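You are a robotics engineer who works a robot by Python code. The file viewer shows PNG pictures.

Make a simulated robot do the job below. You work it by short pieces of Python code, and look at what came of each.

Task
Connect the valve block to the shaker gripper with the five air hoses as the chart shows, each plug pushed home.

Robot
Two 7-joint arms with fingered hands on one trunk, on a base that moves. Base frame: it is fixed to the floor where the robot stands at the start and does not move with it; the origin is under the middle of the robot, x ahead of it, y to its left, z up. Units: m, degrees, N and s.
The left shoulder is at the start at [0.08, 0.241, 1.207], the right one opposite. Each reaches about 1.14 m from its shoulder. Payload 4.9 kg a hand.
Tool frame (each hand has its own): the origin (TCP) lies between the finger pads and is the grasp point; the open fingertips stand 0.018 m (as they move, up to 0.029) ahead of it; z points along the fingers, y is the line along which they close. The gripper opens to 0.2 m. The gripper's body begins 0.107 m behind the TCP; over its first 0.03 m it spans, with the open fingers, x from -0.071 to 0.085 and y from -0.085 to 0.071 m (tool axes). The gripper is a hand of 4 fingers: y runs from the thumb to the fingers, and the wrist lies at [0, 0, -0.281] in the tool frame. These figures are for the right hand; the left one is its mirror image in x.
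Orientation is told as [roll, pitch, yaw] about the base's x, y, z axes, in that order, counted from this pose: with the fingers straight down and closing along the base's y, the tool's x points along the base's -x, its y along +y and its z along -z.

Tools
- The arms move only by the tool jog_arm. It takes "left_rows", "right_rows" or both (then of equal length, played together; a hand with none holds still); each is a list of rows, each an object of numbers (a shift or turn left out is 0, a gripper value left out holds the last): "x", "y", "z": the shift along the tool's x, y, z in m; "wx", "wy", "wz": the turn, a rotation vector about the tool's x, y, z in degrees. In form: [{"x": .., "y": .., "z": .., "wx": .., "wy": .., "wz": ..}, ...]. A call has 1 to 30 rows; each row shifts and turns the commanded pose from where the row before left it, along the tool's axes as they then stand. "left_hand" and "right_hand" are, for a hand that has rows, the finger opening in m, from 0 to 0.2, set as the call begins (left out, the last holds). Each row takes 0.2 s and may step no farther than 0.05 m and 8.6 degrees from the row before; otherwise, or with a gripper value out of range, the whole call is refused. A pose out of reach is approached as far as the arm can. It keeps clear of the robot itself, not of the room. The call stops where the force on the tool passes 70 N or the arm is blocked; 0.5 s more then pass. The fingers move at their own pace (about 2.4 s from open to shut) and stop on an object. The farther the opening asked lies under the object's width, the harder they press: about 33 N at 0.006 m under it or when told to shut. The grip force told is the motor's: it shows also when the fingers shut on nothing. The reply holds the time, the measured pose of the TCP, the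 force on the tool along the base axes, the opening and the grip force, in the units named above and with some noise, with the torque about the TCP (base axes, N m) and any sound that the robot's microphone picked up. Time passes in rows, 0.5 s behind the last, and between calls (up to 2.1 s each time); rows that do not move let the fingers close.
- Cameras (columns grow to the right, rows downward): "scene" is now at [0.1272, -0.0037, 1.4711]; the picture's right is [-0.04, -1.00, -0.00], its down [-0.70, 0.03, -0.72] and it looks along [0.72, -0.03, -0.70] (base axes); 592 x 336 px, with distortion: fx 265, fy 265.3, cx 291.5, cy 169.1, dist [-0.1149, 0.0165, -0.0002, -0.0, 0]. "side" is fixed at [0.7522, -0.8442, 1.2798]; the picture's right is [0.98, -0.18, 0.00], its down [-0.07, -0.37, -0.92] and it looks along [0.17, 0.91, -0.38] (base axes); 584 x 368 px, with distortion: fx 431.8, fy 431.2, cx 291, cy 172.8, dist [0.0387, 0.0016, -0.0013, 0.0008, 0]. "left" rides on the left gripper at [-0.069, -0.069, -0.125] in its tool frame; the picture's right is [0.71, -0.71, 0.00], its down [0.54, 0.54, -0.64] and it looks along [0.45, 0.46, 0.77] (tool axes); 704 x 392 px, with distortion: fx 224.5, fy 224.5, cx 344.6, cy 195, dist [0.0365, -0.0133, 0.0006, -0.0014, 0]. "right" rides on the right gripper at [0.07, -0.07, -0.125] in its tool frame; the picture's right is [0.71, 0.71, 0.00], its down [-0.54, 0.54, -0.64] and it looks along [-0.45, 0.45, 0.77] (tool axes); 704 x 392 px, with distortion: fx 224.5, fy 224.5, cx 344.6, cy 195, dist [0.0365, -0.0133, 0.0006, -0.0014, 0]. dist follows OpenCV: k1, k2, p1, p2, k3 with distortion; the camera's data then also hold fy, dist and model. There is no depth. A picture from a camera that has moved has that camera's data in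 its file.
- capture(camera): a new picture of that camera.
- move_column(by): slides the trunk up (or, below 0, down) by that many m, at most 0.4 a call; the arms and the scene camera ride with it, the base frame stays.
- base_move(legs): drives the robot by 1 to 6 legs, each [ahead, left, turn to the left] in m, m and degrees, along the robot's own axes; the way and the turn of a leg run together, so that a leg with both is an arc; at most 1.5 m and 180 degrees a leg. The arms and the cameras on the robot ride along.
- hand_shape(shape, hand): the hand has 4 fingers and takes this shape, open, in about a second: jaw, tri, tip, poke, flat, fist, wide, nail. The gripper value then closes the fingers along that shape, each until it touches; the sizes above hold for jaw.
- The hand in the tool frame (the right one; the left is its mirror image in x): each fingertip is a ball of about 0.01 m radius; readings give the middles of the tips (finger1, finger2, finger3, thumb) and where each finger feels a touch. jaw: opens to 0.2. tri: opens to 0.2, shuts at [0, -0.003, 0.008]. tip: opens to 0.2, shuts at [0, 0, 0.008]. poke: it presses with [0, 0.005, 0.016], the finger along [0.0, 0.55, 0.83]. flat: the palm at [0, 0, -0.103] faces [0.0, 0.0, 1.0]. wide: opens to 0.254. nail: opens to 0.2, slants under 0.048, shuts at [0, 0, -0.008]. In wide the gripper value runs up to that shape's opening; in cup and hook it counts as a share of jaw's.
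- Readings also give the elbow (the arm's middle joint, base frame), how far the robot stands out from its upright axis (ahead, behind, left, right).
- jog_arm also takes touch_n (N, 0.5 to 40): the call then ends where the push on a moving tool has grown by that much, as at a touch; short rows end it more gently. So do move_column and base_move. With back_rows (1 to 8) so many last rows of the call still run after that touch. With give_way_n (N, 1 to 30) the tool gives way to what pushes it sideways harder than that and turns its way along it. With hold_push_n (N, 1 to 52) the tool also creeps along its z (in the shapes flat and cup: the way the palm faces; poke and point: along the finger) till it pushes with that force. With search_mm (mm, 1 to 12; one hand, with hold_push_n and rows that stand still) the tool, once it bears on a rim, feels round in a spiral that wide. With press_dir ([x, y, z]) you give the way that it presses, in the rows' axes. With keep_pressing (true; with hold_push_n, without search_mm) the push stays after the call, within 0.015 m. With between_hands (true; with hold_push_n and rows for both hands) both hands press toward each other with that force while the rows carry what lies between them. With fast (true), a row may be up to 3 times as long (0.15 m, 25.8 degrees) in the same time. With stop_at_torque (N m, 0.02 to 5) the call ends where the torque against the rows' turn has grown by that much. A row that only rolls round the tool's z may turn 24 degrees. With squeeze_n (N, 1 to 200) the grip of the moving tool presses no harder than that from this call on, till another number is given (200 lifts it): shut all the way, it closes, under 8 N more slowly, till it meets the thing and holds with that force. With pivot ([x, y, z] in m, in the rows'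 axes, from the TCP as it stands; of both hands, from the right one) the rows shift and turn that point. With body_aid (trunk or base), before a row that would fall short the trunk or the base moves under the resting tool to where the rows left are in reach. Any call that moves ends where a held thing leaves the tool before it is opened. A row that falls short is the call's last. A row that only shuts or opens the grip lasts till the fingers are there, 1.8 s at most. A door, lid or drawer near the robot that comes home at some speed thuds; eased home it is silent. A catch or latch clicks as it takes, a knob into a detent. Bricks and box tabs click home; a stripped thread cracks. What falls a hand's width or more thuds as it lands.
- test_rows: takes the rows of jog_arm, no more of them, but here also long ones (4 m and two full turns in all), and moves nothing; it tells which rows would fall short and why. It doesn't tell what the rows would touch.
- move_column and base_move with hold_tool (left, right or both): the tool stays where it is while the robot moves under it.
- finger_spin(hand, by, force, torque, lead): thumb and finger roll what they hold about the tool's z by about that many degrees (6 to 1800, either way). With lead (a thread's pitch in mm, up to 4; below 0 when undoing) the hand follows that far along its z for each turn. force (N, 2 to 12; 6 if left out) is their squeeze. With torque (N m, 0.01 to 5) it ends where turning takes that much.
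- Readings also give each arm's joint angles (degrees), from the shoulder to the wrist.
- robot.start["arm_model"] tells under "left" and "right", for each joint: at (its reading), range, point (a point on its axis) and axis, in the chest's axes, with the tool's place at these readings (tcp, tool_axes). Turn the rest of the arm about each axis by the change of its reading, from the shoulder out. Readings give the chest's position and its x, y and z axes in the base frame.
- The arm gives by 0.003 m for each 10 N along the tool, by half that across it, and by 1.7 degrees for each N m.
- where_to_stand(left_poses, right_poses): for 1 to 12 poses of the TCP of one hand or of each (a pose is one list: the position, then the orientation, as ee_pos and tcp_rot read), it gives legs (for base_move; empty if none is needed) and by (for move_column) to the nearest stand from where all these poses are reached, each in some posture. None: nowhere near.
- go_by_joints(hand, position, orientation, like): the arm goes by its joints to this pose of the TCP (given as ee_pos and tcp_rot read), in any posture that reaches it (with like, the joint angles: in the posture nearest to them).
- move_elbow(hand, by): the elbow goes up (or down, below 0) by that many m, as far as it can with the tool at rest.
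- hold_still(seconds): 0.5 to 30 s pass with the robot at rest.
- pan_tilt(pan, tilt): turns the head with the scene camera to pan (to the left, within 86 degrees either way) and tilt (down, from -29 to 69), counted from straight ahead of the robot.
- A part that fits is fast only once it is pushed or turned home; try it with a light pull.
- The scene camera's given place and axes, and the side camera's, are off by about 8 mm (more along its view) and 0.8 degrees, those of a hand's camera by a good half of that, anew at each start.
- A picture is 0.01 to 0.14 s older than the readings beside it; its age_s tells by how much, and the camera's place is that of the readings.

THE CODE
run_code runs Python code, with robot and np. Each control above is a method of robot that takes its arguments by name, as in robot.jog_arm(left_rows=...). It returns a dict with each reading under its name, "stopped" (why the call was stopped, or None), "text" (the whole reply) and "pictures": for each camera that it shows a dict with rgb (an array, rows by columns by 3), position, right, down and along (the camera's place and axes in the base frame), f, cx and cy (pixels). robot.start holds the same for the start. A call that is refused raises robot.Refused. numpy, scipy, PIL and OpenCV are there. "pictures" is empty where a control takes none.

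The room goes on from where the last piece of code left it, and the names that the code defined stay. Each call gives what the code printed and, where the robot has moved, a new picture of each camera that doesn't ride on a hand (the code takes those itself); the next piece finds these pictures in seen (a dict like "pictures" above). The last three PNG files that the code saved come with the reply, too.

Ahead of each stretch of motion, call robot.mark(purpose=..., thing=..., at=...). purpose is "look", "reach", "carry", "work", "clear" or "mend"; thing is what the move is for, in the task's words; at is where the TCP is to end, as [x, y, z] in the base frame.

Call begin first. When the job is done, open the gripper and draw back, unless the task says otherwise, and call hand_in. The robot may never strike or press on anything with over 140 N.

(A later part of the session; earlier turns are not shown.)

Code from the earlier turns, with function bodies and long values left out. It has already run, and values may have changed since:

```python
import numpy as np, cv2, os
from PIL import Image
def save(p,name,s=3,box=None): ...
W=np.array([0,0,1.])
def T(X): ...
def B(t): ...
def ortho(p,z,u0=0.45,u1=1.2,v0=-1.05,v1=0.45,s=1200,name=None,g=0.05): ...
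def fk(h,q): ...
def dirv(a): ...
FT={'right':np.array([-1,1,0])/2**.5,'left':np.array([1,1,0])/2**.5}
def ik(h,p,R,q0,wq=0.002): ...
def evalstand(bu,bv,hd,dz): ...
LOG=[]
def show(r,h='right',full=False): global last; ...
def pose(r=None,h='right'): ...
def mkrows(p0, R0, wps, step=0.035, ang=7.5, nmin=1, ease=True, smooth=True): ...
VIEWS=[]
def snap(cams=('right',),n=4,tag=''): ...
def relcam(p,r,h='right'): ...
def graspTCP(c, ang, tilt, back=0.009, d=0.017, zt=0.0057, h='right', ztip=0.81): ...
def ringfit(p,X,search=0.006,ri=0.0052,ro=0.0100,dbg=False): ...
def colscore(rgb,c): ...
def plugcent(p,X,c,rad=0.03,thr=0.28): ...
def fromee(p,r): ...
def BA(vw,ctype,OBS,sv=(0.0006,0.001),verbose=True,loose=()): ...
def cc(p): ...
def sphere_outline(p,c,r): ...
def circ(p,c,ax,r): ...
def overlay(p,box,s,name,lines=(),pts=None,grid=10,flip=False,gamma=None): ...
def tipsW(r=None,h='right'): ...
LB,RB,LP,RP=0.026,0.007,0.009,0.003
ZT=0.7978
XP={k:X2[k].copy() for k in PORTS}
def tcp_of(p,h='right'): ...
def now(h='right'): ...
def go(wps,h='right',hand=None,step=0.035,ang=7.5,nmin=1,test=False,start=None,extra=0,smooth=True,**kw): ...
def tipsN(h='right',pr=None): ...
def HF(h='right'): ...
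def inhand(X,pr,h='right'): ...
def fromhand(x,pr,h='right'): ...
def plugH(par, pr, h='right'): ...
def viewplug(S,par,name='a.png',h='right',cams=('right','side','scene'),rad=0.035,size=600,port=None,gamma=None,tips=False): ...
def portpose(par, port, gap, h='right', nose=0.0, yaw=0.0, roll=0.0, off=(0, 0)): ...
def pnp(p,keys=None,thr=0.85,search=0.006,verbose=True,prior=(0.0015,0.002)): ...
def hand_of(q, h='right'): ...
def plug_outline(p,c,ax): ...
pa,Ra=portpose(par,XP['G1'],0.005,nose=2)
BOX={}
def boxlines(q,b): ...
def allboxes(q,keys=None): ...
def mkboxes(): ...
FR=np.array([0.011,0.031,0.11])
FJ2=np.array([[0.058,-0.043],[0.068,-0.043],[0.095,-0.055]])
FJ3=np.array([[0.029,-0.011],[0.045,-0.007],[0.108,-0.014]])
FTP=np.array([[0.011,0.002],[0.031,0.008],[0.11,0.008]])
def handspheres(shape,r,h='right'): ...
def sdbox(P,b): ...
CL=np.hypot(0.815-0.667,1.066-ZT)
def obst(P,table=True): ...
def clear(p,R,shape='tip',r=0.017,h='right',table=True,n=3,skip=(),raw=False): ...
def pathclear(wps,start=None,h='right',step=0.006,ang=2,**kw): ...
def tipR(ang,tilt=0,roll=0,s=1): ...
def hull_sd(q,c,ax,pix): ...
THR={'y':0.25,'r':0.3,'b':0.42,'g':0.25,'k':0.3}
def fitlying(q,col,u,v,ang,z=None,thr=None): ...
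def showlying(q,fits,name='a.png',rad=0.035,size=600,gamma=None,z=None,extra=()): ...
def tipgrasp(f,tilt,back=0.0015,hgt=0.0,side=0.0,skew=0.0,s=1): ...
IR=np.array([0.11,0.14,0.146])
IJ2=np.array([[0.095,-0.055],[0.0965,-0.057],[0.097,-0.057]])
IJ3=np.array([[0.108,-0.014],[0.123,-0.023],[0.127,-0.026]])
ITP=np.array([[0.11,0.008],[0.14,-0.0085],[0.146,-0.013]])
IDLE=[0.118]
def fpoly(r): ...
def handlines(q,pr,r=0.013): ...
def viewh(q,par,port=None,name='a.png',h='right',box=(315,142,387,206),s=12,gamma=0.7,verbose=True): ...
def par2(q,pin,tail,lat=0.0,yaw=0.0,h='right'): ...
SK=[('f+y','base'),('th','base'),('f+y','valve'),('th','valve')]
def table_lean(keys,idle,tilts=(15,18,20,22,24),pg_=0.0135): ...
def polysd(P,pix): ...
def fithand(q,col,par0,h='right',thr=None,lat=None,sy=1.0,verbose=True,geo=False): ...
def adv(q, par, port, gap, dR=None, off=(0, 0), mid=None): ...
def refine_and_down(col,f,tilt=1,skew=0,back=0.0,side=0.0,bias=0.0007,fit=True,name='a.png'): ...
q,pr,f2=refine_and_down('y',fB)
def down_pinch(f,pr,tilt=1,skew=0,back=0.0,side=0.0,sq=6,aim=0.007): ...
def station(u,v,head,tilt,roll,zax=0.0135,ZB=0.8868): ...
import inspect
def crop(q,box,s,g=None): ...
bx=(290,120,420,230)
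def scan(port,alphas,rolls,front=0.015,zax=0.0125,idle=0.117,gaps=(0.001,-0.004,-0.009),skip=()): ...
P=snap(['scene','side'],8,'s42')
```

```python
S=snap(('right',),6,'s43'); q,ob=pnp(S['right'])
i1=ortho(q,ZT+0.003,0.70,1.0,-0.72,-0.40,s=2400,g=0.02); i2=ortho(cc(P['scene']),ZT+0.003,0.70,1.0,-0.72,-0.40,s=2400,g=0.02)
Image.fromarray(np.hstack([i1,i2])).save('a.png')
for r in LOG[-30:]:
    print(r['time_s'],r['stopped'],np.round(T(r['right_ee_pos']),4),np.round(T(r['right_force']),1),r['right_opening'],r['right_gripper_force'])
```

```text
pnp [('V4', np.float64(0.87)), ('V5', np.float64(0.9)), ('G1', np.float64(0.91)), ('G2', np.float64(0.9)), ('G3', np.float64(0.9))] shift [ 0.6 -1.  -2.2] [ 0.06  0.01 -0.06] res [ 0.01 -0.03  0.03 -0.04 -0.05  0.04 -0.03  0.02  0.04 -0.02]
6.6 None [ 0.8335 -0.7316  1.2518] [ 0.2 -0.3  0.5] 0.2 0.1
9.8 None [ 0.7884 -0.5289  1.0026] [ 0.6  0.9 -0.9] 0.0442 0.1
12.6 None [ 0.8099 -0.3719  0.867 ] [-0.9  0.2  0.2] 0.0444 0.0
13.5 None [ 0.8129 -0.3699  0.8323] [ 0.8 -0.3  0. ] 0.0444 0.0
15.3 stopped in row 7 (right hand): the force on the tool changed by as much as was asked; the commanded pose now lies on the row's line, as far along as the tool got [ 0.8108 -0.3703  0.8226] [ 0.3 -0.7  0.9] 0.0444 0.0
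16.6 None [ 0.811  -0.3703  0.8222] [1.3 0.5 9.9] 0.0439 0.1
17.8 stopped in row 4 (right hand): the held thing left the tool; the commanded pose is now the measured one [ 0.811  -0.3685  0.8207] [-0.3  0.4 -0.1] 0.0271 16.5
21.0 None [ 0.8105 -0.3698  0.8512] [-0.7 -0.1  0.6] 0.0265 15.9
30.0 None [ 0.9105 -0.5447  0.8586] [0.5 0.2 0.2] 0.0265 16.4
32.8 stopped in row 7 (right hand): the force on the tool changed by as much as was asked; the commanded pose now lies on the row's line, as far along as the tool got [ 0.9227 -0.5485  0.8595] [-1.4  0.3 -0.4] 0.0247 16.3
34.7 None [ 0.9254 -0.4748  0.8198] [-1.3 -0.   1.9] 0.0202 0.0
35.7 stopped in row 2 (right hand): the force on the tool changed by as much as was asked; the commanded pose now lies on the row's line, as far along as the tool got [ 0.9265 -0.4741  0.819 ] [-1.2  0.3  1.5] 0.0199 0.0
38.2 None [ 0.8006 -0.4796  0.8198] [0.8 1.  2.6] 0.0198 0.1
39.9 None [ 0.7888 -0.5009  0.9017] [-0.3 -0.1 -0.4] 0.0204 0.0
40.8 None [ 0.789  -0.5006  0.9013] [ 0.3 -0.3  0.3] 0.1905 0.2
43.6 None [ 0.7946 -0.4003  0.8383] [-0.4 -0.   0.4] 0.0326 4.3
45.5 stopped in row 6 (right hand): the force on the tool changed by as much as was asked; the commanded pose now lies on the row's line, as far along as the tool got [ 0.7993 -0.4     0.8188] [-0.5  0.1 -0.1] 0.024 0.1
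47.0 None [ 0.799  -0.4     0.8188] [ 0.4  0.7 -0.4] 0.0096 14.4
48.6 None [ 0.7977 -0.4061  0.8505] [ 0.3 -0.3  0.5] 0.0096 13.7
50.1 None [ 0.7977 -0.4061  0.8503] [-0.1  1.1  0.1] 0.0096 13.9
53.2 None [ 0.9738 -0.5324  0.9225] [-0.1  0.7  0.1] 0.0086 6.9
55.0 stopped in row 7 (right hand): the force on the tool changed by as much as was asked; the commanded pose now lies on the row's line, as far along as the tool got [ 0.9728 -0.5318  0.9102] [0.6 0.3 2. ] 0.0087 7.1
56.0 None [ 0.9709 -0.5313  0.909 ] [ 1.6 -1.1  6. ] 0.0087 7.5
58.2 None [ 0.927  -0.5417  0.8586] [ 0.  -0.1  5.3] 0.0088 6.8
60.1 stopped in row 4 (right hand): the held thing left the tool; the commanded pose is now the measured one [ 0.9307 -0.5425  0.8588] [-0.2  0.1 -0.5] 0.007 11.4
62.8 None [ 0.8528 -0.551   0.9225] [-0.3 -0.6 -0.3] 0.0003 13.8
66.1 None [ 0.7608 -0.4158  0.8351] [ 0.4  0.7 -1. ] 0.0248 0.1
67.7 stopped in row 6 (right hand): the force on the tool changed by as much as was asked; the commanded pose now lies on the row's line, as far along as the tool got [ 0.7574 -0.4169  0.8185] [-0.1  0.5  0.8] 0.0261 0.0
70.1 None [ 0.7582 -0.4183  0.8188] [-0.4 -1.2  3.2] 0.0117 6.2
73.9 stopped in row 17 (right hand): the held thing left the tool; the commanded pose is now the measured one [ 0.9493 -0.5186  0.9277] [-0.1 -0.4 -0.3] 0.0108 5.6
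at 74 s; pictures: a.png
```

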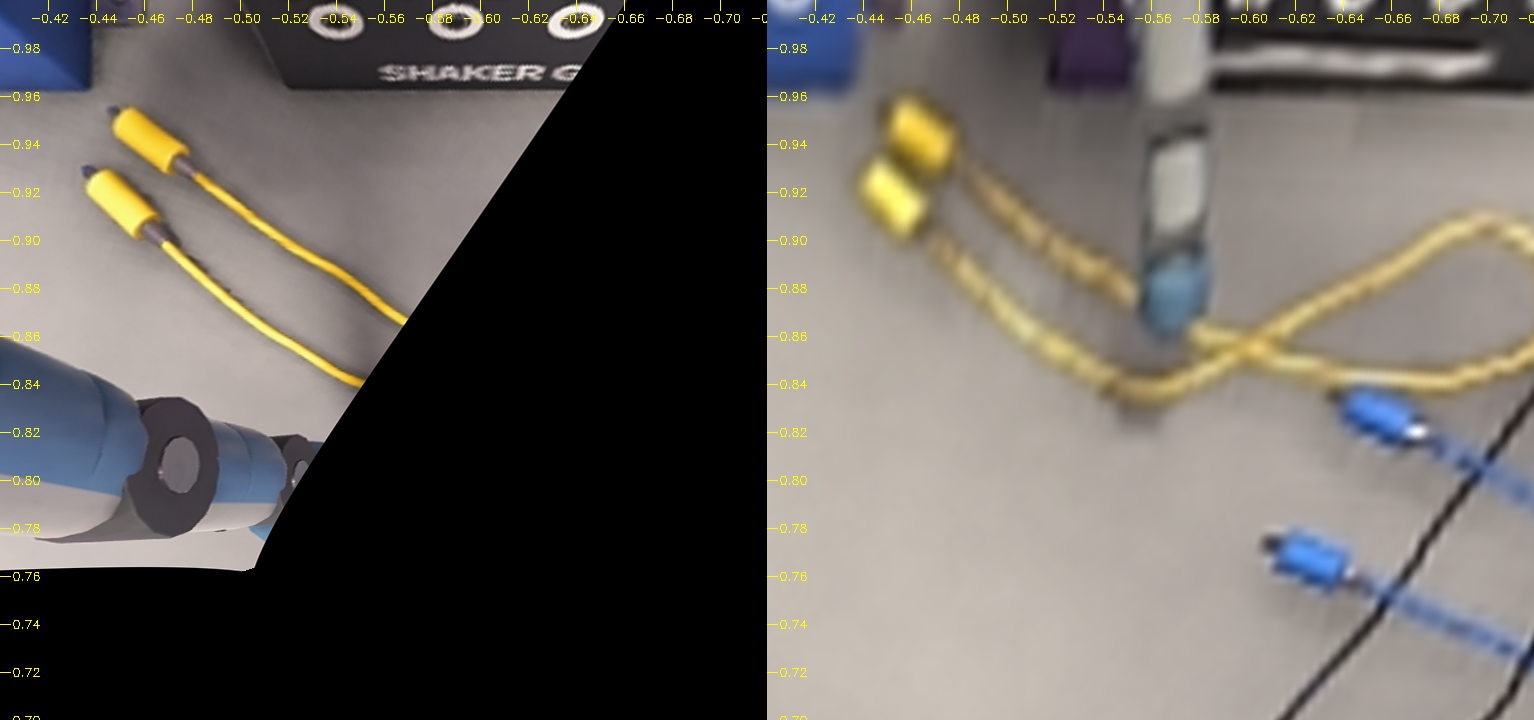

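```python
IDLE[0]=0.146
R75=tipR(75,2,0)
pS=B([0.878,-0.553,0.8190])
w1=[(B([0.895,-0.54,0.915]),tipR(50,10,-5)),(B([0.878,-0.553,0.86]),R75),(pS+0.004*W,R75)]
print(pathclear(w1,shape='tip',r=0.019))
w2=[(B([0.835,-0.54,0.819]),tipR(65,2)),(B([0.80,-0.52,0.819]),tipR(50,2))]
w3=[(B([0.72,-0.470,0.819]),tipR(15,2))]
print(pathclear(w2+w3,start=(pS,R75),shape='tip',r=0.035))
go(w1+w2+w3,test=True)
```

```text
[(7.2, 'table', 'f+ytip', 1.0), (9.7, 'sol5', 'f-xtip', 0.64), (15.1, 'base', 'th0', 0.93), (19.7, 'valve', 'f-xtip', 0.74), (35.1, 'jawL', 'thtip', 0.02)]
[(2.6, 'table', 'f+ytip', 0.03), (14.6, 'base', 'th0', 0.03), (36.4, 'valve', 'f-xtip', 0.03), (54.6, 'jawL', 'th0', 0.03), (76.7, 'sol5', 'f-xtip', 0.15)]
20 every row is in reach
right fingertips at the last pose, as now bent (base frame): [[0.759, -0.168, 0.819], [0.854, -0.066, 0.813], [0.959, 0.023, 0.828], [0.867, -0.08, 0.811]]
at 74 s; pictures: scene, side
```

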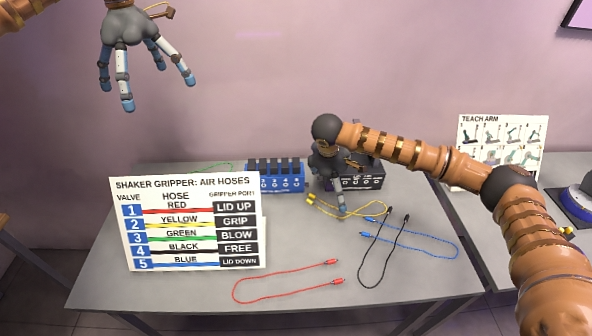

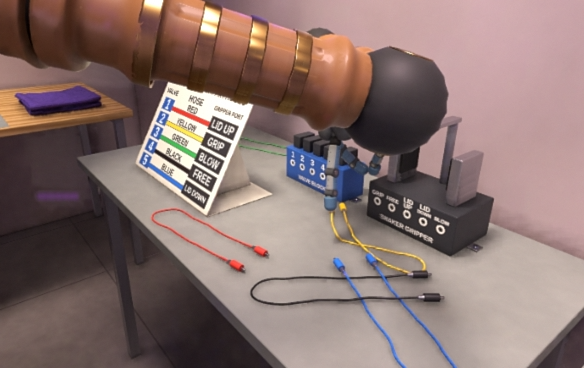

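```python
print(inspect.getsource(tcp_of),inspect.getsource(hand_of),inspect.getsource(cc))
robot.mark(purpose='mend',thing='yellow hose',at=[float(x) for x in pS])
w1=[(B([0.895,-0.54,0.918]),tipR(50,10,-5)),(B([0.878,-0.553,0.86]),R75),(pS+0.008*W,R75)]
r=go(w1,hand=0.019)
S=snap(('right',),4,'stroke start'); q=cc(S['right']); pr=hand_of(q)
print(T(pr[0]), r['right_fingertips'])
im=ortho(q,ZT+0.003,0.80,0.97,-0.65,-0.43,s=4000,g=0.02)
for t in r['right_fingertips']:
    X=T(pr[0]+pr[1]@np.array(t)); print(X); cv2.circle(im,(int((-0.43-X[1])*4000),int((0.97-X[0])*4000)),40,(255,0,0),1)
Image.fromarray(im).save('a.png')
```

```text
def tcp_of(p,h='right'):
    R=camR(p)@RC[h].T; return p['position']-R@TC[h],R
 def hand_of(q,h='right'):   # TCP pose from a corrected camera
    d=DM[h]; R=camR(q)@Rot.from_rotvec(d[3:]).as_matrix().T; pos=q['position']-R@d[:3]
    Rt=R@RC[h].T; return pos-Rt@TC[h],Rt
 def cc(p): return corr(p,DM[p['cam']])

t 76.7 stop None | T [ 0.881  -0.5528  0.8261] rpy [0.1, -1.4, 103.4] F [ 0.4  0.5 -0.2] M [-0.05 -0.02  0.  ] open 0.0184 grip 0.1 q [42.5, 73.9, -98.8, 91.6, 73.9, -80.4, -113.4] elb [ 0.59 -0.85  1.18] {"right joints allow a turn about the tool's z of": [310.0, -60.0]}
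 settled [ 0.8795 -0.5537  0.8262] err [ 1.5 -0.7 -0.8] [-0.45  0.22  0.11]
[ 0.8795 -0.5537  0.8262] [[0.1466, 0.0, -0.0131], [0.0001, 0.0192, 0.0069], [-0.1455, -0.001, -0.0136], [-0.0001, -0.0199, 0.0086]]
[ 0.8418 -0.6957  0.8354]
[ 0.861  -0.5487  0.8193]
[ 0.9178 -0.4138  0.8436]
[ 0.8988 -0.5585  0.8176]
at 77 s; pictures: scene, side, a.png
```

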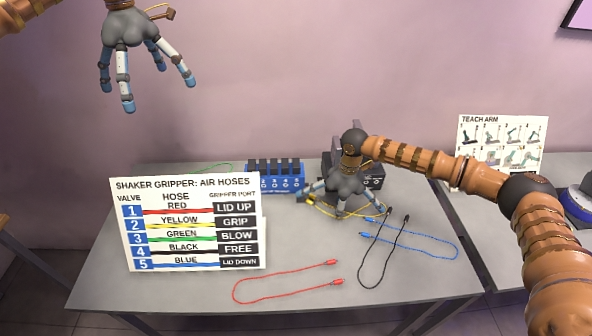

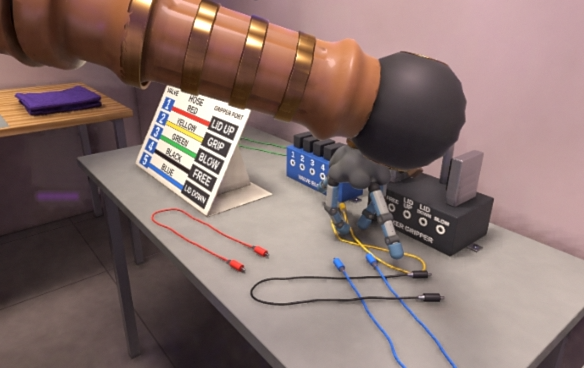

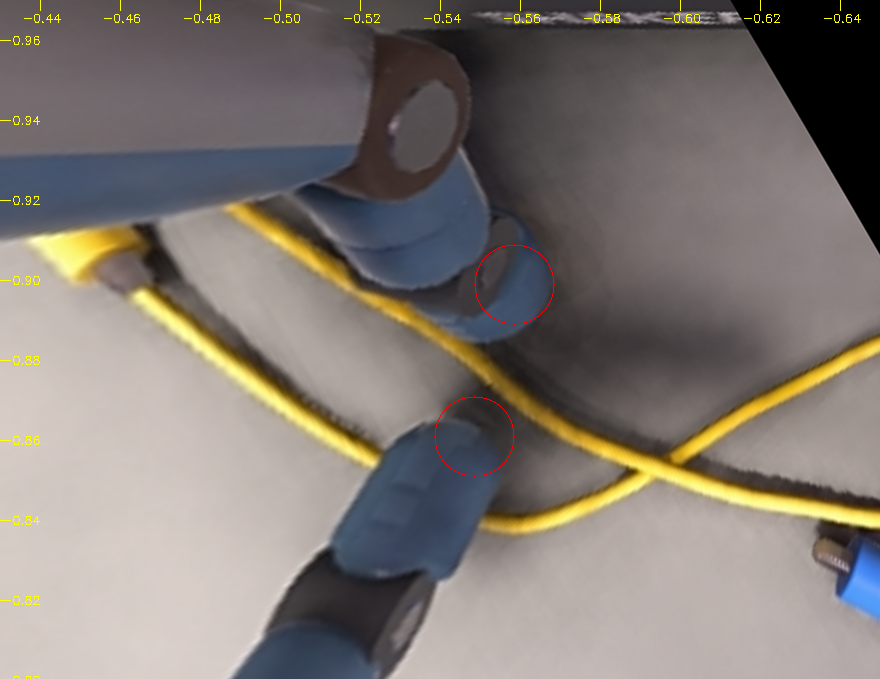

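```python
robot.mark(purpose='mend',thing='yellow hose',at=[float(x) for x in B([0.72,-0.470,0.819])])
p1=B([0.876,-0.553,0.8185])
r=go([(p1,R75)],step=0.005)
r=go([(B([0.835,-0.54,0.8185]),tipR(65,2)),(B([0.80,-0.52,0.8185]),tipR(50,2))],start=(p1,R75),step=0.016,ang=6,hold_push_n=2)
S=snap(('right','scene','side'),3,'stroke mid')
save(S['right'],'a.png',2); Image.fromarray(crop(S['side'],(280,170,460,320),6)).save('b.png')
```

```text
t 77.4 stop None | T [ 0.8772 -0.553   0.8198] rpy [0.2, -1.9, 103.3] F [0.2 0.4 1.8] M [-0.02 -0.07  0.02] open 0.019 grip 0.1 q [43.1, 73.2, -99.1, 91.9, 73.4, -79.8, -113.4] elb [ 0.59 -0.86  1.18] {'right_touch': [None, None, None, [0.0058, -0.0212, 0.0203]], "right joints allow a turn about the tool's z of": [310.0, -60.0]}
 settled [ 0.8768 -0.5537  0.8193] err [ 0.8 -0.7  0.8] [0.02 0.06 0.03]
t 79.3 stop None | T [ 0.8014 -0.5197  0.8193] rpy [0.0, -2.1, 78.3] F [-0.4  0.1  2.7] M [-0.05 -0.03  0.01] open 0.0203 grip 0.0 q [47.1, 68.7, -99.8, 105.8, 66.1, -84.7, -78.4] elb [ 0.56 -0.87  1.14] {'right_touch': [None, [0.0058, 0.0174, 0.0187], None, [0.0062, -0.0208, 0.0189]], "right joints allow a turn about the tool's z of": [270.0, -100.0]}
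 settled [ 0.7991 -0.5212  0.8192] err [-0.9 -1.2  0.7] [ 0.05 -0.11 -0.15]
at 80 s; pictures: scene, side, a.png, b.png
```

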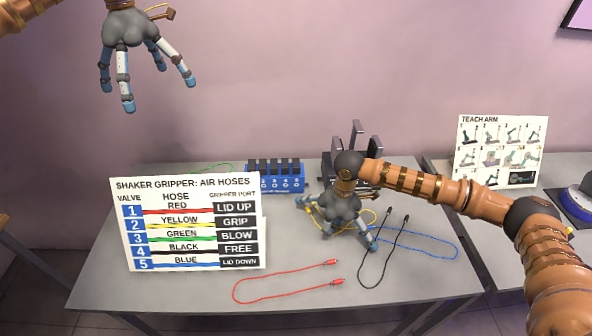

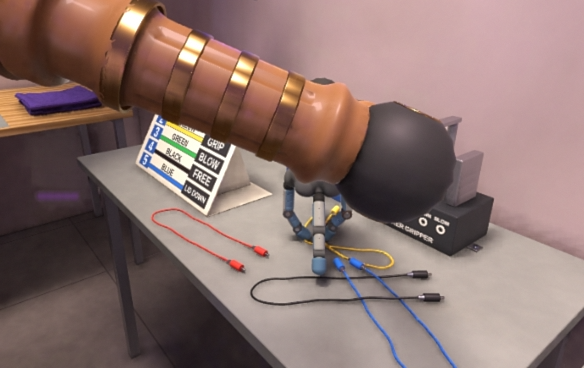

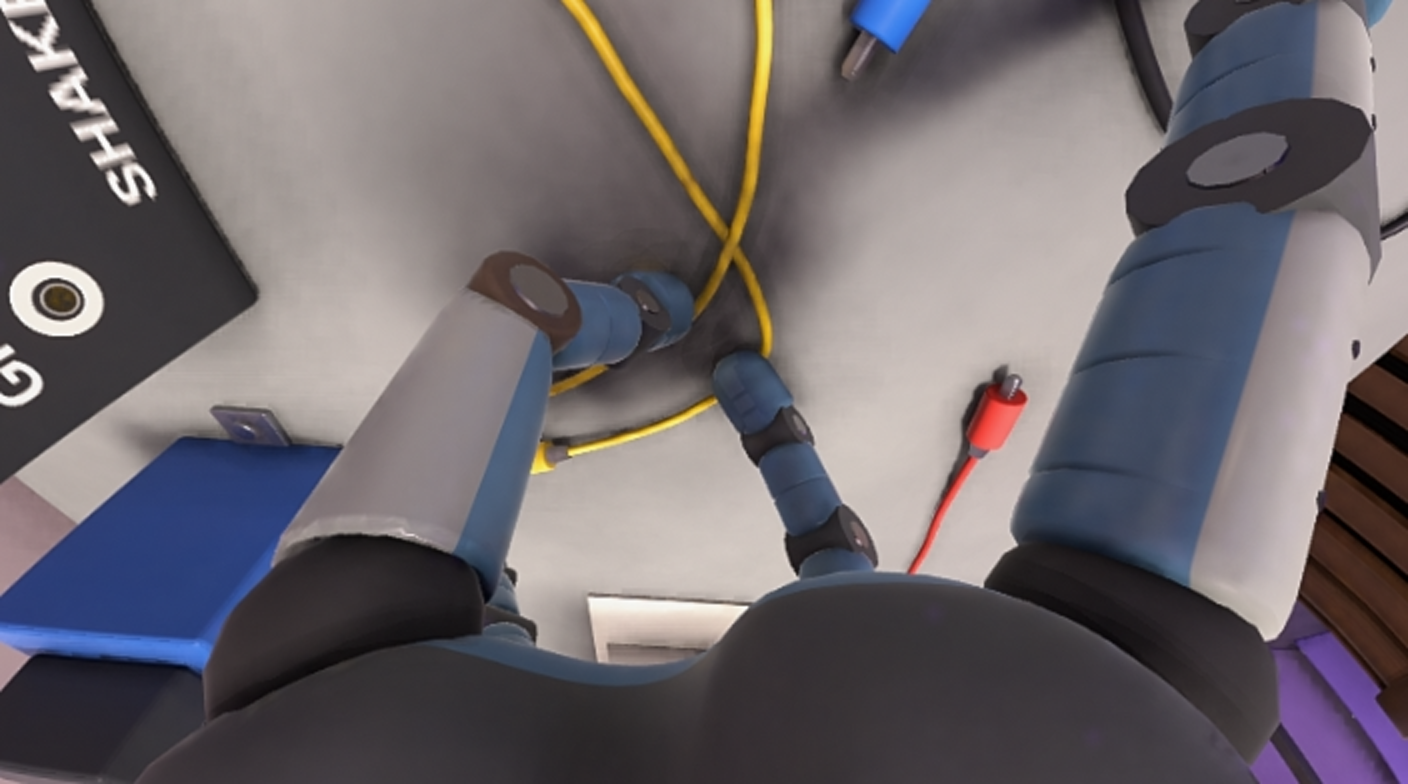

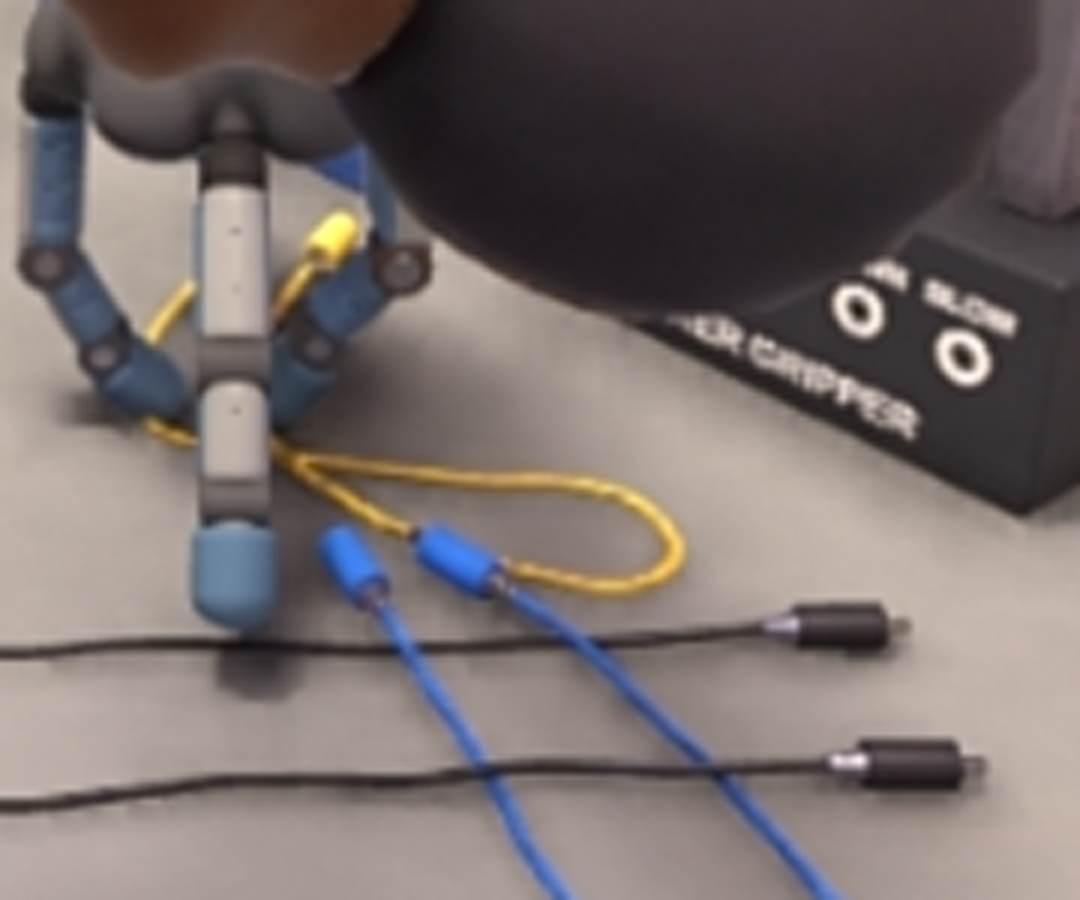

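```python
i1=ortho(cc(S['right']),ZT+0.004,0.62,1.0,-0.75,-0.35,s=1900,g=0.02); i2=ortho(cc(S['scene']),ZT+0.004,0.62,1.0,-0.75,-0.35,s=1900,g=0.02)
Image.fromarray(np.hstack([i1,i2])).save('a.png')
for r in LOG:
    if 'right_touch' in r: print(r['time_s'],r['right_shape'],r['right_gripper_force'],[None if t is None else np.round(np.array(t)*1000,1).tolist() for t in r['right_touch']],np.round(np.array(r['right_fingertips'])*1000,1).tolist())
```

```text
15.3 jaw 0.0 [None, None, None, [5.7, -32.4, 19.0]] [[30.5, -0.4, 8.0], [-0.8, 31.2, 7.7], [-30.9, 0.2, 8.6], [0.2, -31.3, 8.3]]
16.6 jaw 0.1 [[28.9, -6.0, 18.6], None, None, [5.6, -32.1, 19.6]] [[30.5, -0.4, 8.0], [-0.8, 31.2, 7.7], [-30.9, 0.2, 8.6], [0.2, -31.3, 8.3]]
17.8 jaw 16.5 [None, [1.5, 10.5, 11.0], [-8.9, -1.7, 9.8], None] [[9.7, 0.5, -0.2], [4.6, 14.7, 4.0], [-14.2, -4.1, 3.1], [0.0, -12.3, 2.3]]
21.0 jaw 15.9 [None, [0.8, 10.0, 11.1], [-9.2, -2.0, 9.8], None] [[9.7, 0.5, -0.2], [4.6, 14.7, 4.0], [-13.5, -4.1, 2.5], [-0.3, -13.3, 3.2]]
30.0 jaw 16.4 [None, [-0.4, 11.6, 10.4], None, None] [[9.7, 0.5, -0.2], [4.6, 14.7, 4.0], [-13.5, -4.1, 2.5], [-0.3, -13.3, 3.2]]
32.8 jaw 16.3 [None, None, [-53.5, 4.0, -23.5], None] [[7.5, 0.1, -0.2], [-1.4, 11.8, 2.0], [-10.7, -1.1, 1.9], [-0.4, -11.9, 2.9]]
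38.2 jaw 0.1 [[16.9, -0.6, 20.0], None, None, None] [[18.9, 0.7, 8.3], [-0.2, 19.7, 7.6], [-19.6, -0.1, 8.1], [-0.3, -20.2, 8.0]]
47.0 tip 14.4 [None, [-0.4, 7.0, 9.4], None, [-0.3, -6.5, 9.6]] [[130.7, 0.1, -1.9], [0.3, 12.9, 7.0], [-130.4, -0.2, -0.1], [0.2, -13.1, 7.3]]
48.6 tip 13.7 [None, [-0.2, 6.1, 9.0], None, [0.2, -5.9, 9.3]] [[116.3, 0.0, 5.4], [0.3, 12.9, 7.0], [-121.0, -0.1, 3.2], [0.2, -13.1, 7.3]]
50.1 tip 13.9 [None, [-0.1, 6.4, 8.1], None, [-0.1, -6.1, 8.7]] [[116.3, 0.0, 5.4], [0.3, 12.9, 7.0], [-121.0, -0.1, 3.2], [0.2, -13.1, 7.3]]
53.2 tip 6.9 [None, [-0.1, 7.7, 10.6], None, [-0.4, -5.9, 10.3]] [[114.7, -0.5, 7.3], [-0.3, 13.9, 8.4], [-120.7, 0.2, 4.9], [0.0, -12.0, 8.0]]
55.0 tip 7.1 [None, [0.2, 6.1, 9.2], None, [-0.4, -6.0, 10.0]] [[114.7, -0.5, 7.3], [-0.5, 12.8, 8.1], [-120.7, 0.2, 4.9], [0.0, -12.0, 8.0]]
56.0 tip 7.5 [None, [0.3, 6.4, 10.5], None, [2.5, -7.9, 12.0]] [[114.7, -0.5, 7.3], [-0.5, 12.8, 8.1], [-120.7, 0.2, 4.9], [0.0, -12.0, 8.0]]
58.2 tip 6.8 [None, [0.1, 5.7, 10.5], [-119.3, 1.8, 12.1], [-0.3, -5.9, 10.5]] [[114.7, -0.5, 7.3], [-0.5, 12.8, 8.1], [-122.0, -0.4, 3.6], [0.0, -12.0, 8.0]]
70.1 tip 6.2 [None, [-1.4, 6.1, 9.8], None, [0.7, -6.8, 9.9]] [[116.4, -0.3, 7.3], [-0.2, 13.6, 7.7], [-117.5, -0.6, 5.6], [0.4, -13.8, 7.7]]
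77.4 tip 0.1 [None, None, None, [5.8, -21.2, 20.3]] [[146.6, 0.0, -13.1], [0.1, 19.2, 6.9], [-145.5, -1.0, -13.6], [-0.1, -19.1, 7.4]]
79.3 tip 0.0 [None, [5.8, 17.4, 18.7], None, [6.2, -20.8, 18.9]] [[146.6, 0.0, -13.1], [0.1, 19.2, 6.9], [-145.5, -1.0, -13.6], [-0.4, -20.3, 7.6]]
at 80 s; pictures: a.png
```

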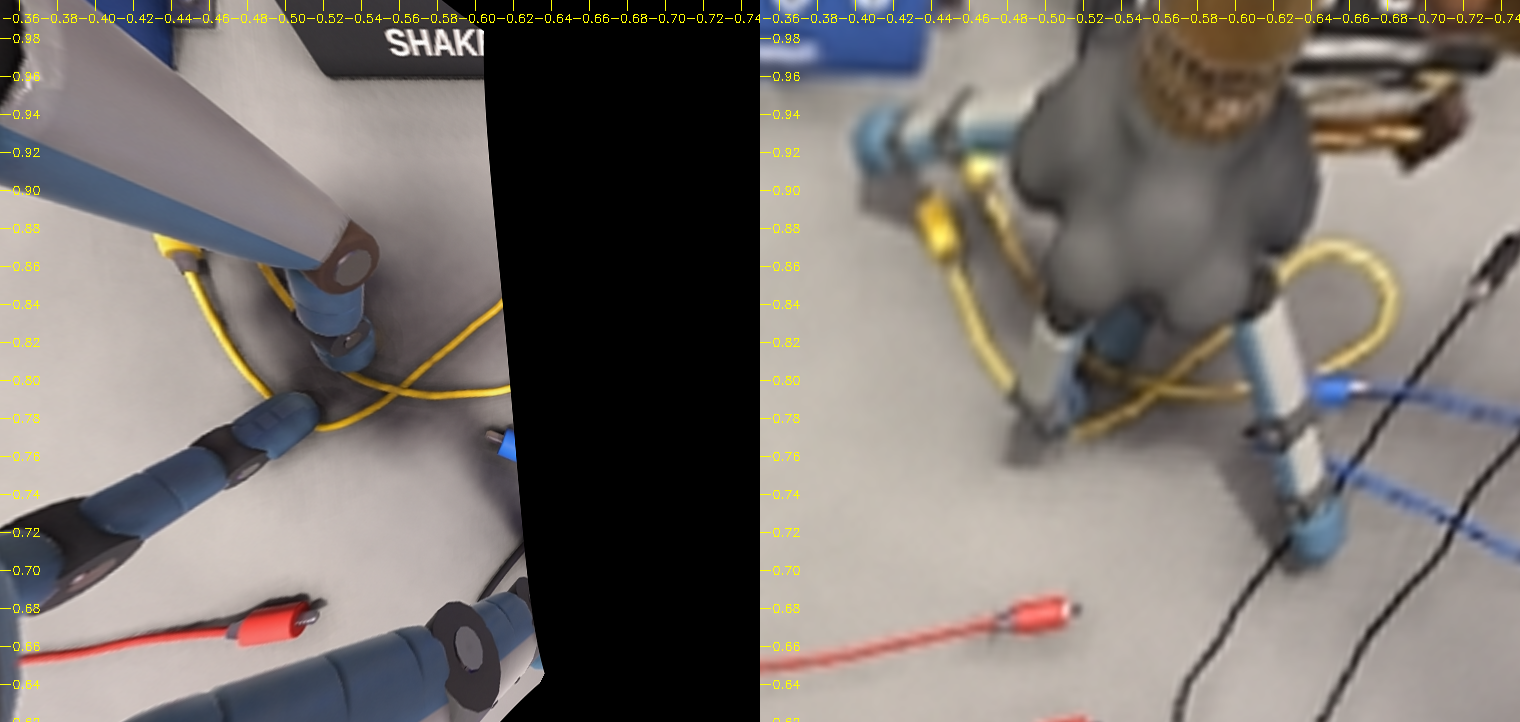

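```python
p2=B([0.715,-0.495,0.8185])
robot.mark(purpose='mend',thing='yellow hose',at=[float(x) for x in p2])
r=go([(B([0.76,-0.51,0.8185]),tipR(33,0.5)),(p2,tipR(12,0))],step=0.016,ang=6,hand=0.05,hold_push_n=2)
S=snap(('right','scene','side'),3,'stroke end')
i1=ortho(cc(S['right']),ZT+0.004,0.62,1.0,-0.75,-0.35,s=1900,g=0.04); i2=ortho(cc(S['scene']),ZT+0.004,0.62,1.0,-0.75,-0.35,s=1900,g=0.04)
Image.fromarray(np.hstack([i1,i2])).save('a.png'); Image.fromarray(crop(S['side'],(240,170,460,320),5)).save('b.png')
```

```text
t 81.7 stop None | T [ 0.7188 -0.4936  0.8182] rpy [0.3, -0.1, 40.6] F [0.1 0.5 0.9] M [-0.05 -0.03  0.03] open 0.0473 grip 0.0 q [50.0, 60.4, -99.7, 116.9, 59.3, -95.0, -34.0] elb [ 0.53 -0.86  1.08] {'right_touch': [None, None, None, [0.0011, -0.0345, 0.0181]], "right joints allow a turn about the tool's z of": [220.0, -150.0]}
 settled [ 0.7177 -0.4939  0.8176] err [ 2.7  1.1 -0.9] [ 0.29 -0.    0.06]
at 82 s; pictures: scene, side, a.png, b.png
```

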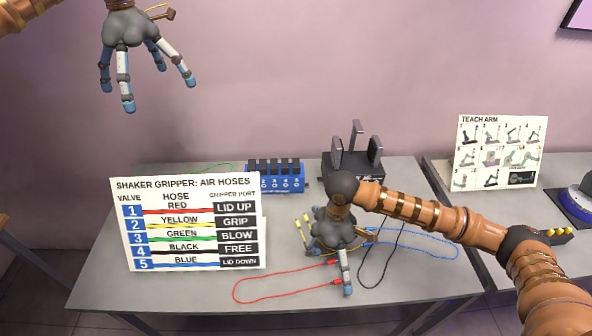

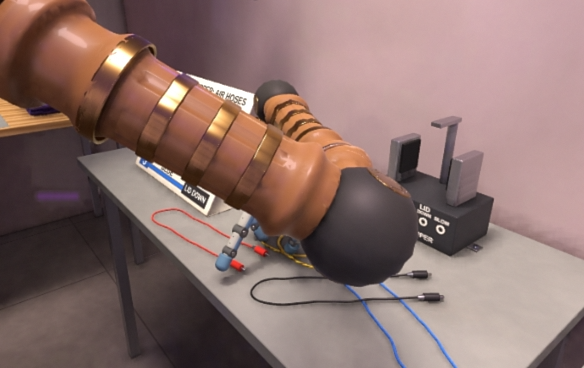

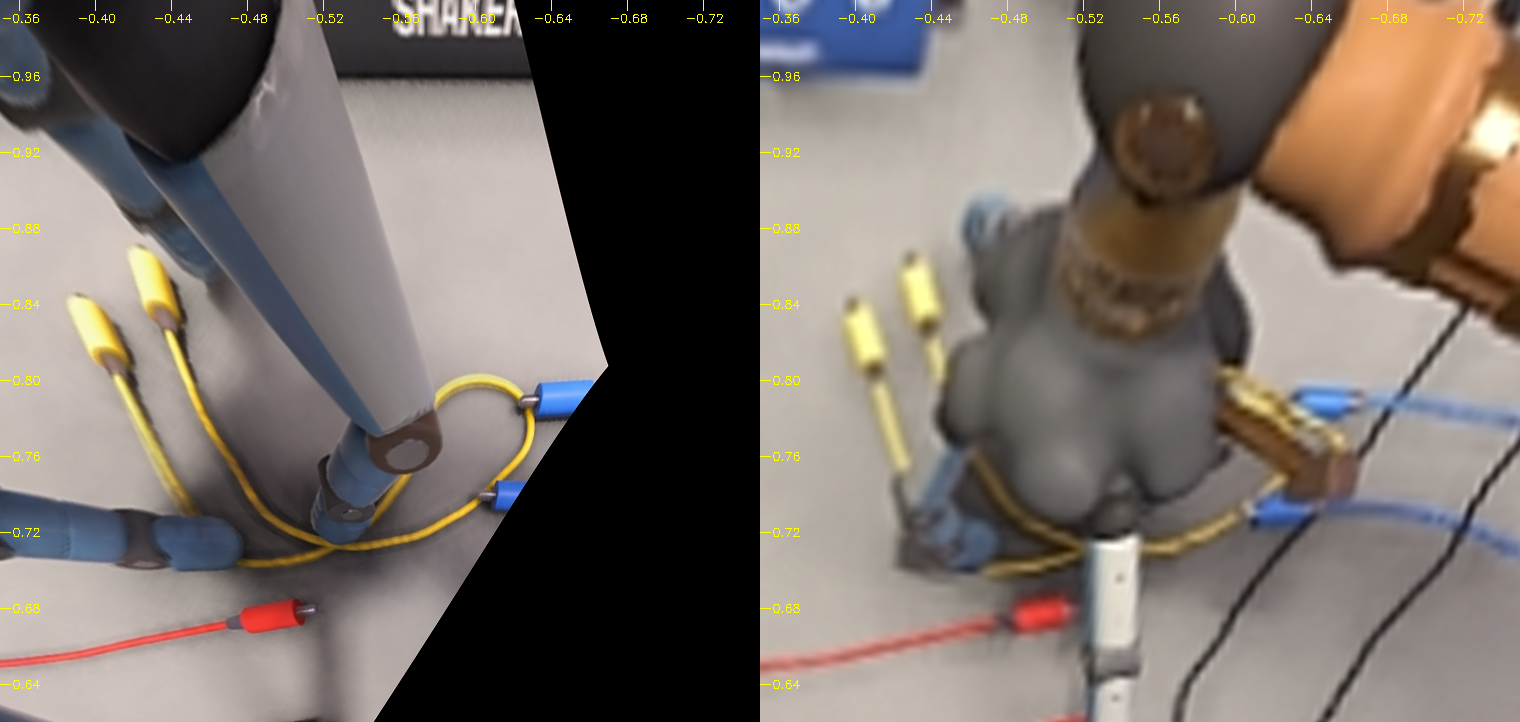

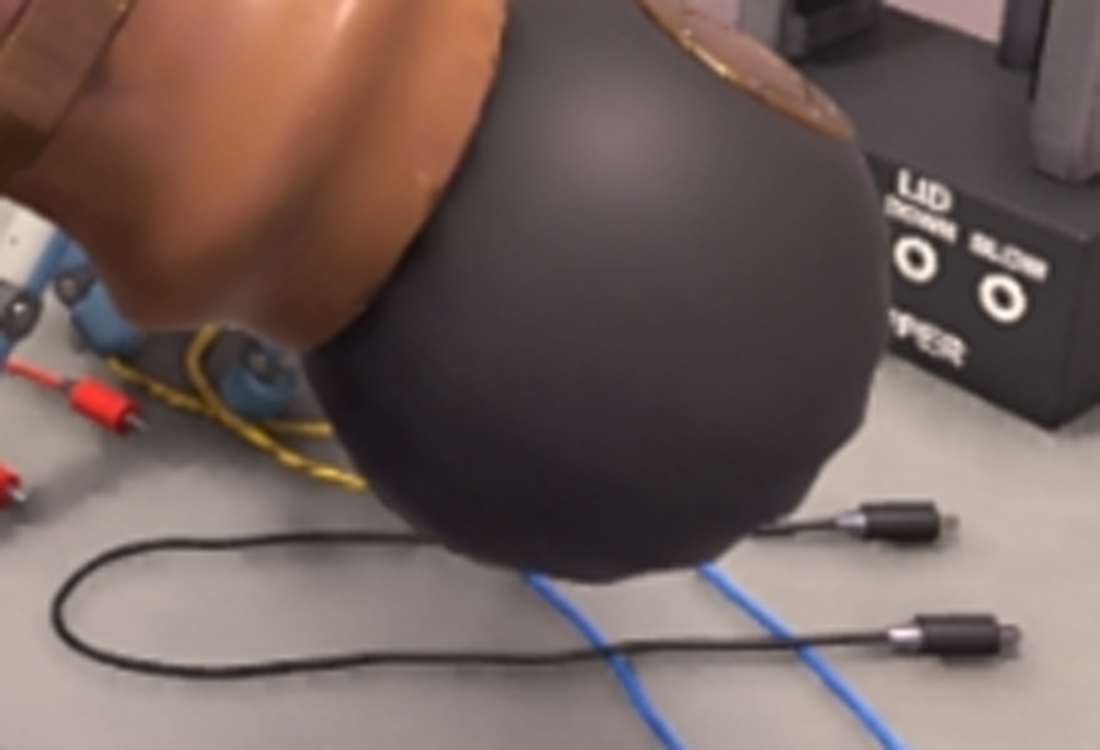

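```python
p3=B([0.775,-0.445,0.868])
robot.mark(purpose='reach',thing='yellow hose plug',at=[float(x) for x in B([0.83,-0.42,0.812])])
r=go([(B([0.722,-0.492,0.845]),tipR(12,0)),(p3,tipR(15,0))],step=0.03)
r=robot.hand_shape(shape='nail',hand='right'); show(r); print(r['right_fingertips'])
S=snap(('right','scene','side'),4,'nail open')
q=cc(S['right'])
i1=ortho(q,ZT+0.005,0.62,1.0,-0.70,-0.30,s=1900,g=0.04); i2=ortho(cc(S['scene']),ZT+0.005,0.62,1.0,-0.70,-0.30,s=1900,g=0.04)
Image.fromarray(np.hstack([i1,i2])).save('a.png'); save(S['right'],'b.png',2)
```

```text
t 84.7 stop None | T [ 0.7758 -0.4429  0.865 ] rpy [-0.2, -0.1, 43.2] F [1.  0.2 0.3] M [ 0.03  0.02 -0.02] open 0.0505 grip 0.0 q [38.3, 63.9, -90.7, 108.6, 64.4, -97.5, -35.9] elb [ 0.59 -0.81  1.11] {"right joints allow a turn about the tool's z of": [220.0, -140.0]}
 settled [ 0.7747 -0.442   0.8666] err [-0.3  3.  -1.4] [-0.22 -0.18 -0.17]
t 85.5 stop None | T [ 0.7759 -0.4429  0.865 ] rpy [-0.2, -0.1, 43.2] F [0.2 0.8 0. ] M [ 0.02 -0.    0.01] open 0.1894 grip 0.0 q [38.3, 63.9, -90.7, 108.6, 64.4, -97.5, -35.9] elb [ 0.59 -0.81  1.11] {}
[[0.1458, -0.0006, -0.0147], [0.0003, 0.1078, 0.0088], [-0.1454, 0.0, -0.0131], [0.0002, -0.1057, 0.0097]]
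at 86 s; pictures: scene, side, a.png, b.png
```

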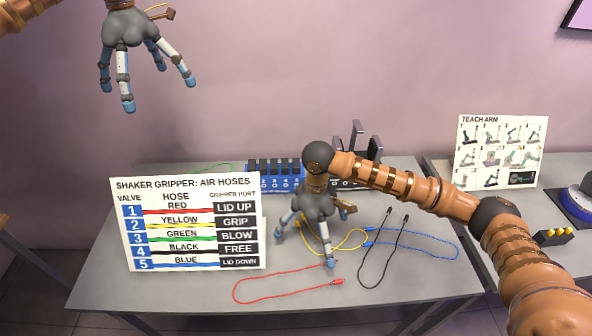

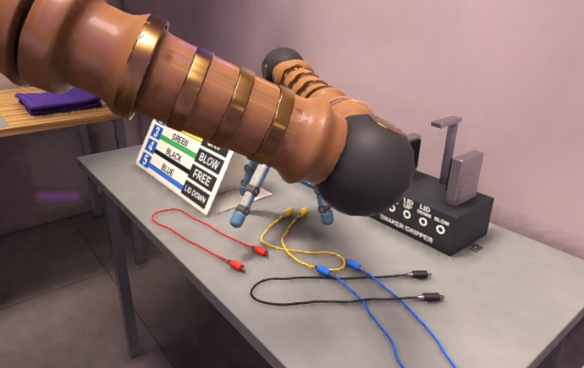

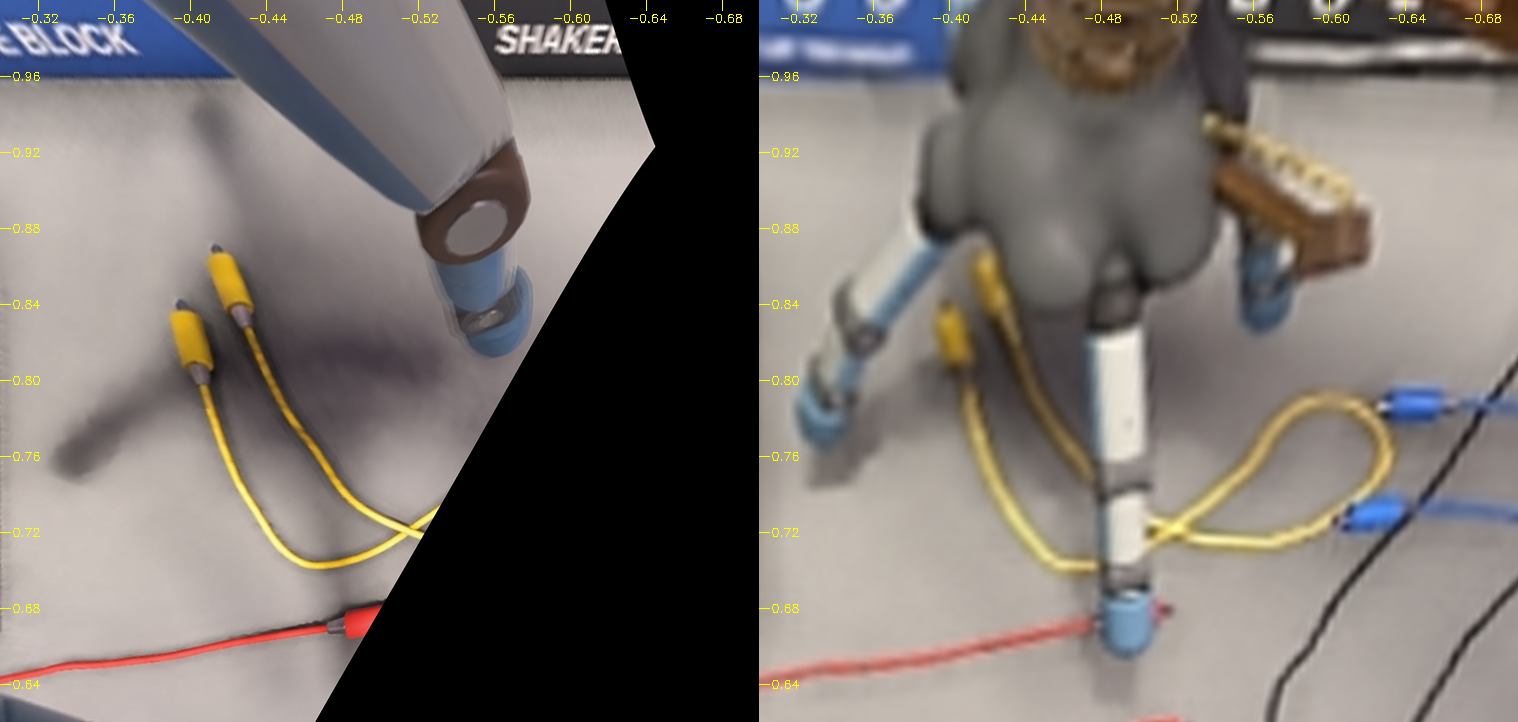

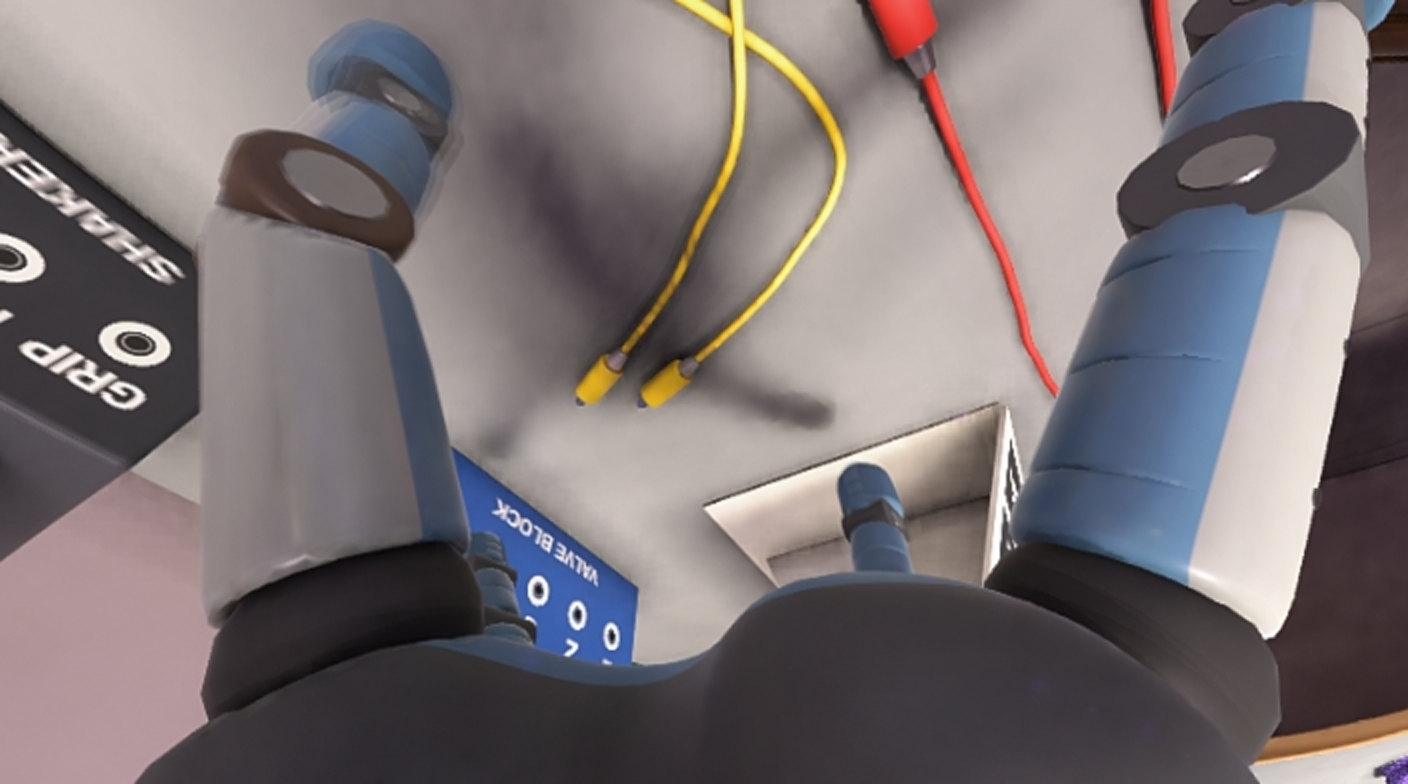

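```python
f1=fitlying(q,'yellow',0.821,-0.401,15); f2=fitlying(q,'yellow',0.850,-0.421,20); print(np.round(f1,4),np.round(f2,4))
pa=B([0.800,-0.4075,0.840]); Ra=tipR(17,0)
IDLE[0]=0.146
print(pathclear([(pa,Ra)],shape='tip',r=0.11),pathclear([(pa,Ra)],shape='tip',r=0.05))
r=go([(pa,Ra)],hand=0.024,nmin=11)
print(r['right_fingertips'])
S=snap(('right','scene','side'),4,'nail 24')
q=cc(S['right'])
Image.fromarray(crop(S['right'],(230,90,480,300),5)).save('a.png'); Image.fromarray(crop(S['side'],(220,150,380,270),7)).save('b.png'); Image.fromarray(crop(S['scene'],(250,170,370,270),8)).save('c.png')
```

```text
Traceback (most recent call last):
  File "code70", line 1, in <module>
    f1=fitlying(q,'yellow',0.821,-0.401,15); f2=fitlying(q,'yellow',0.850,-0.421,20); print(np.round(f1,4),np.round(f2,4))
  File "code34", line 13, in fitlying
    s_=np.clip((colscore(q['rgb'],col)[ys,xs].ravel()-(thr or THR[col]))/0.12,-1,1)
                ~~~~~~~~~~~~~~~~~~~~~~^^^^^^^
TypeError: 'NoneType' object is not subscriptable
at 86 s; pictures: none, as the robot has not moved
```

```python
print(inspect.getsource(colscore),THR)
kY=[k for k in THR if k.lower().startswith('y')][0]
f1=fitlying(q,kY,0.821,-0.401,15); f2=fitlying(q,kY,0.850,-0.421,20); print(np.round(f1,4),np.round(f2,4))
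pa=B([0.800,-0.4075,0.840]); Ra=tipR(17,0)
IDLE[0]=0.146
print(pathclear([(pa,Ra)],shape='tip',r=0.11),pathclear([(pa,Ra)],shape='tip',r=0.05))
r=go([(pa,Ra)],hand=0.024,nmin=11)
print(r['right_fingertips'])
S=snap(('right','scene','side'),4,'nail 24')
q=cc(S['right'])
Image.fromarray(crop(S['right'],(230,90,480,300),5)).save('a.png'); Image.fromarray(crop(S['side'],(220,150,380,270),7)).save('b.png'); Image.fromarray(crop(S['scene'],(250,170,370,270),8)).save('c.png')
```

```text
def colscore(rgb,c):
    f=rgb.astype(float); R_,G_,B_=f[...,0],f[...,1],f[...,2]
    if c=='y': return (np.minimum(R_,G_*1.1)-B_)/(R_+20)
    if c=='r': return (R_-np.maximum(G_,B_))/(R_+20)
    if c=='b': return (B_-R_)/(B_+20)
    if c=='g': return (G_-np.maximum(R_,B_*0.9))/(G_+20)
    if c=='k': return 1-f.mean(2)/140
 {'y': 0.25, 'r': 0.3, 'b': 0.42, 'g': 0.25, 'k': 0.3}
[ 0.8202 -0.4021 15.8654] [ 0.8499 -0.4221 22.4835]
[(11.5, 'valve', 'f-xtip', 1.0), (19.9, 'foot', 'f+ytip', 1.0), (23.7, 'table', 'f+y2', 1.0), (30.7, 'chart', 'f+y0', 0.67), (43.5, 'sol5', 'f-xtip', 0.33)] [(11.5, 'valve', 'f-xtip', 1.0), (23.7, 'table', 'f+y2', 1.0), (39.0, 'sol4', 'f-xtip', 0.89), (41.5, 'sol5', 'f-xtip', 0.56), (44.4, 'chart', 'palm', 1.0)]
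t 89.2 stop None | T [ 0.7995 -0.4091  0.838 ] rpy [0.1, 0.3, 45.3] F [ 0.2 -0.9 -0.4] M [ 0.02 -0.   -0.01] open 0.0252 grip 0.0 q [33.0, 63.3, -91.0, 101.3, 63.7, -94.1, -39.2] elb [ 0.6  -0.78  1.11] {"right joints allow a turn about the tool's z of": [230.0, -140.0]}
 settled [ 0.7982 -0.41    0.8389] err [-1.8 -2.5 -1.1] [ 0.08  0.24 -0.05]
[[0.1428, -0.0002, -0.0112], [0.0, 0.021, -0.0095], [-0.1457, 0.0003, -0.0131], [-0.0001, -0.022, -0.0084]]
at 89 s; pictures: scene, side, a.png, b.png, c.png
```

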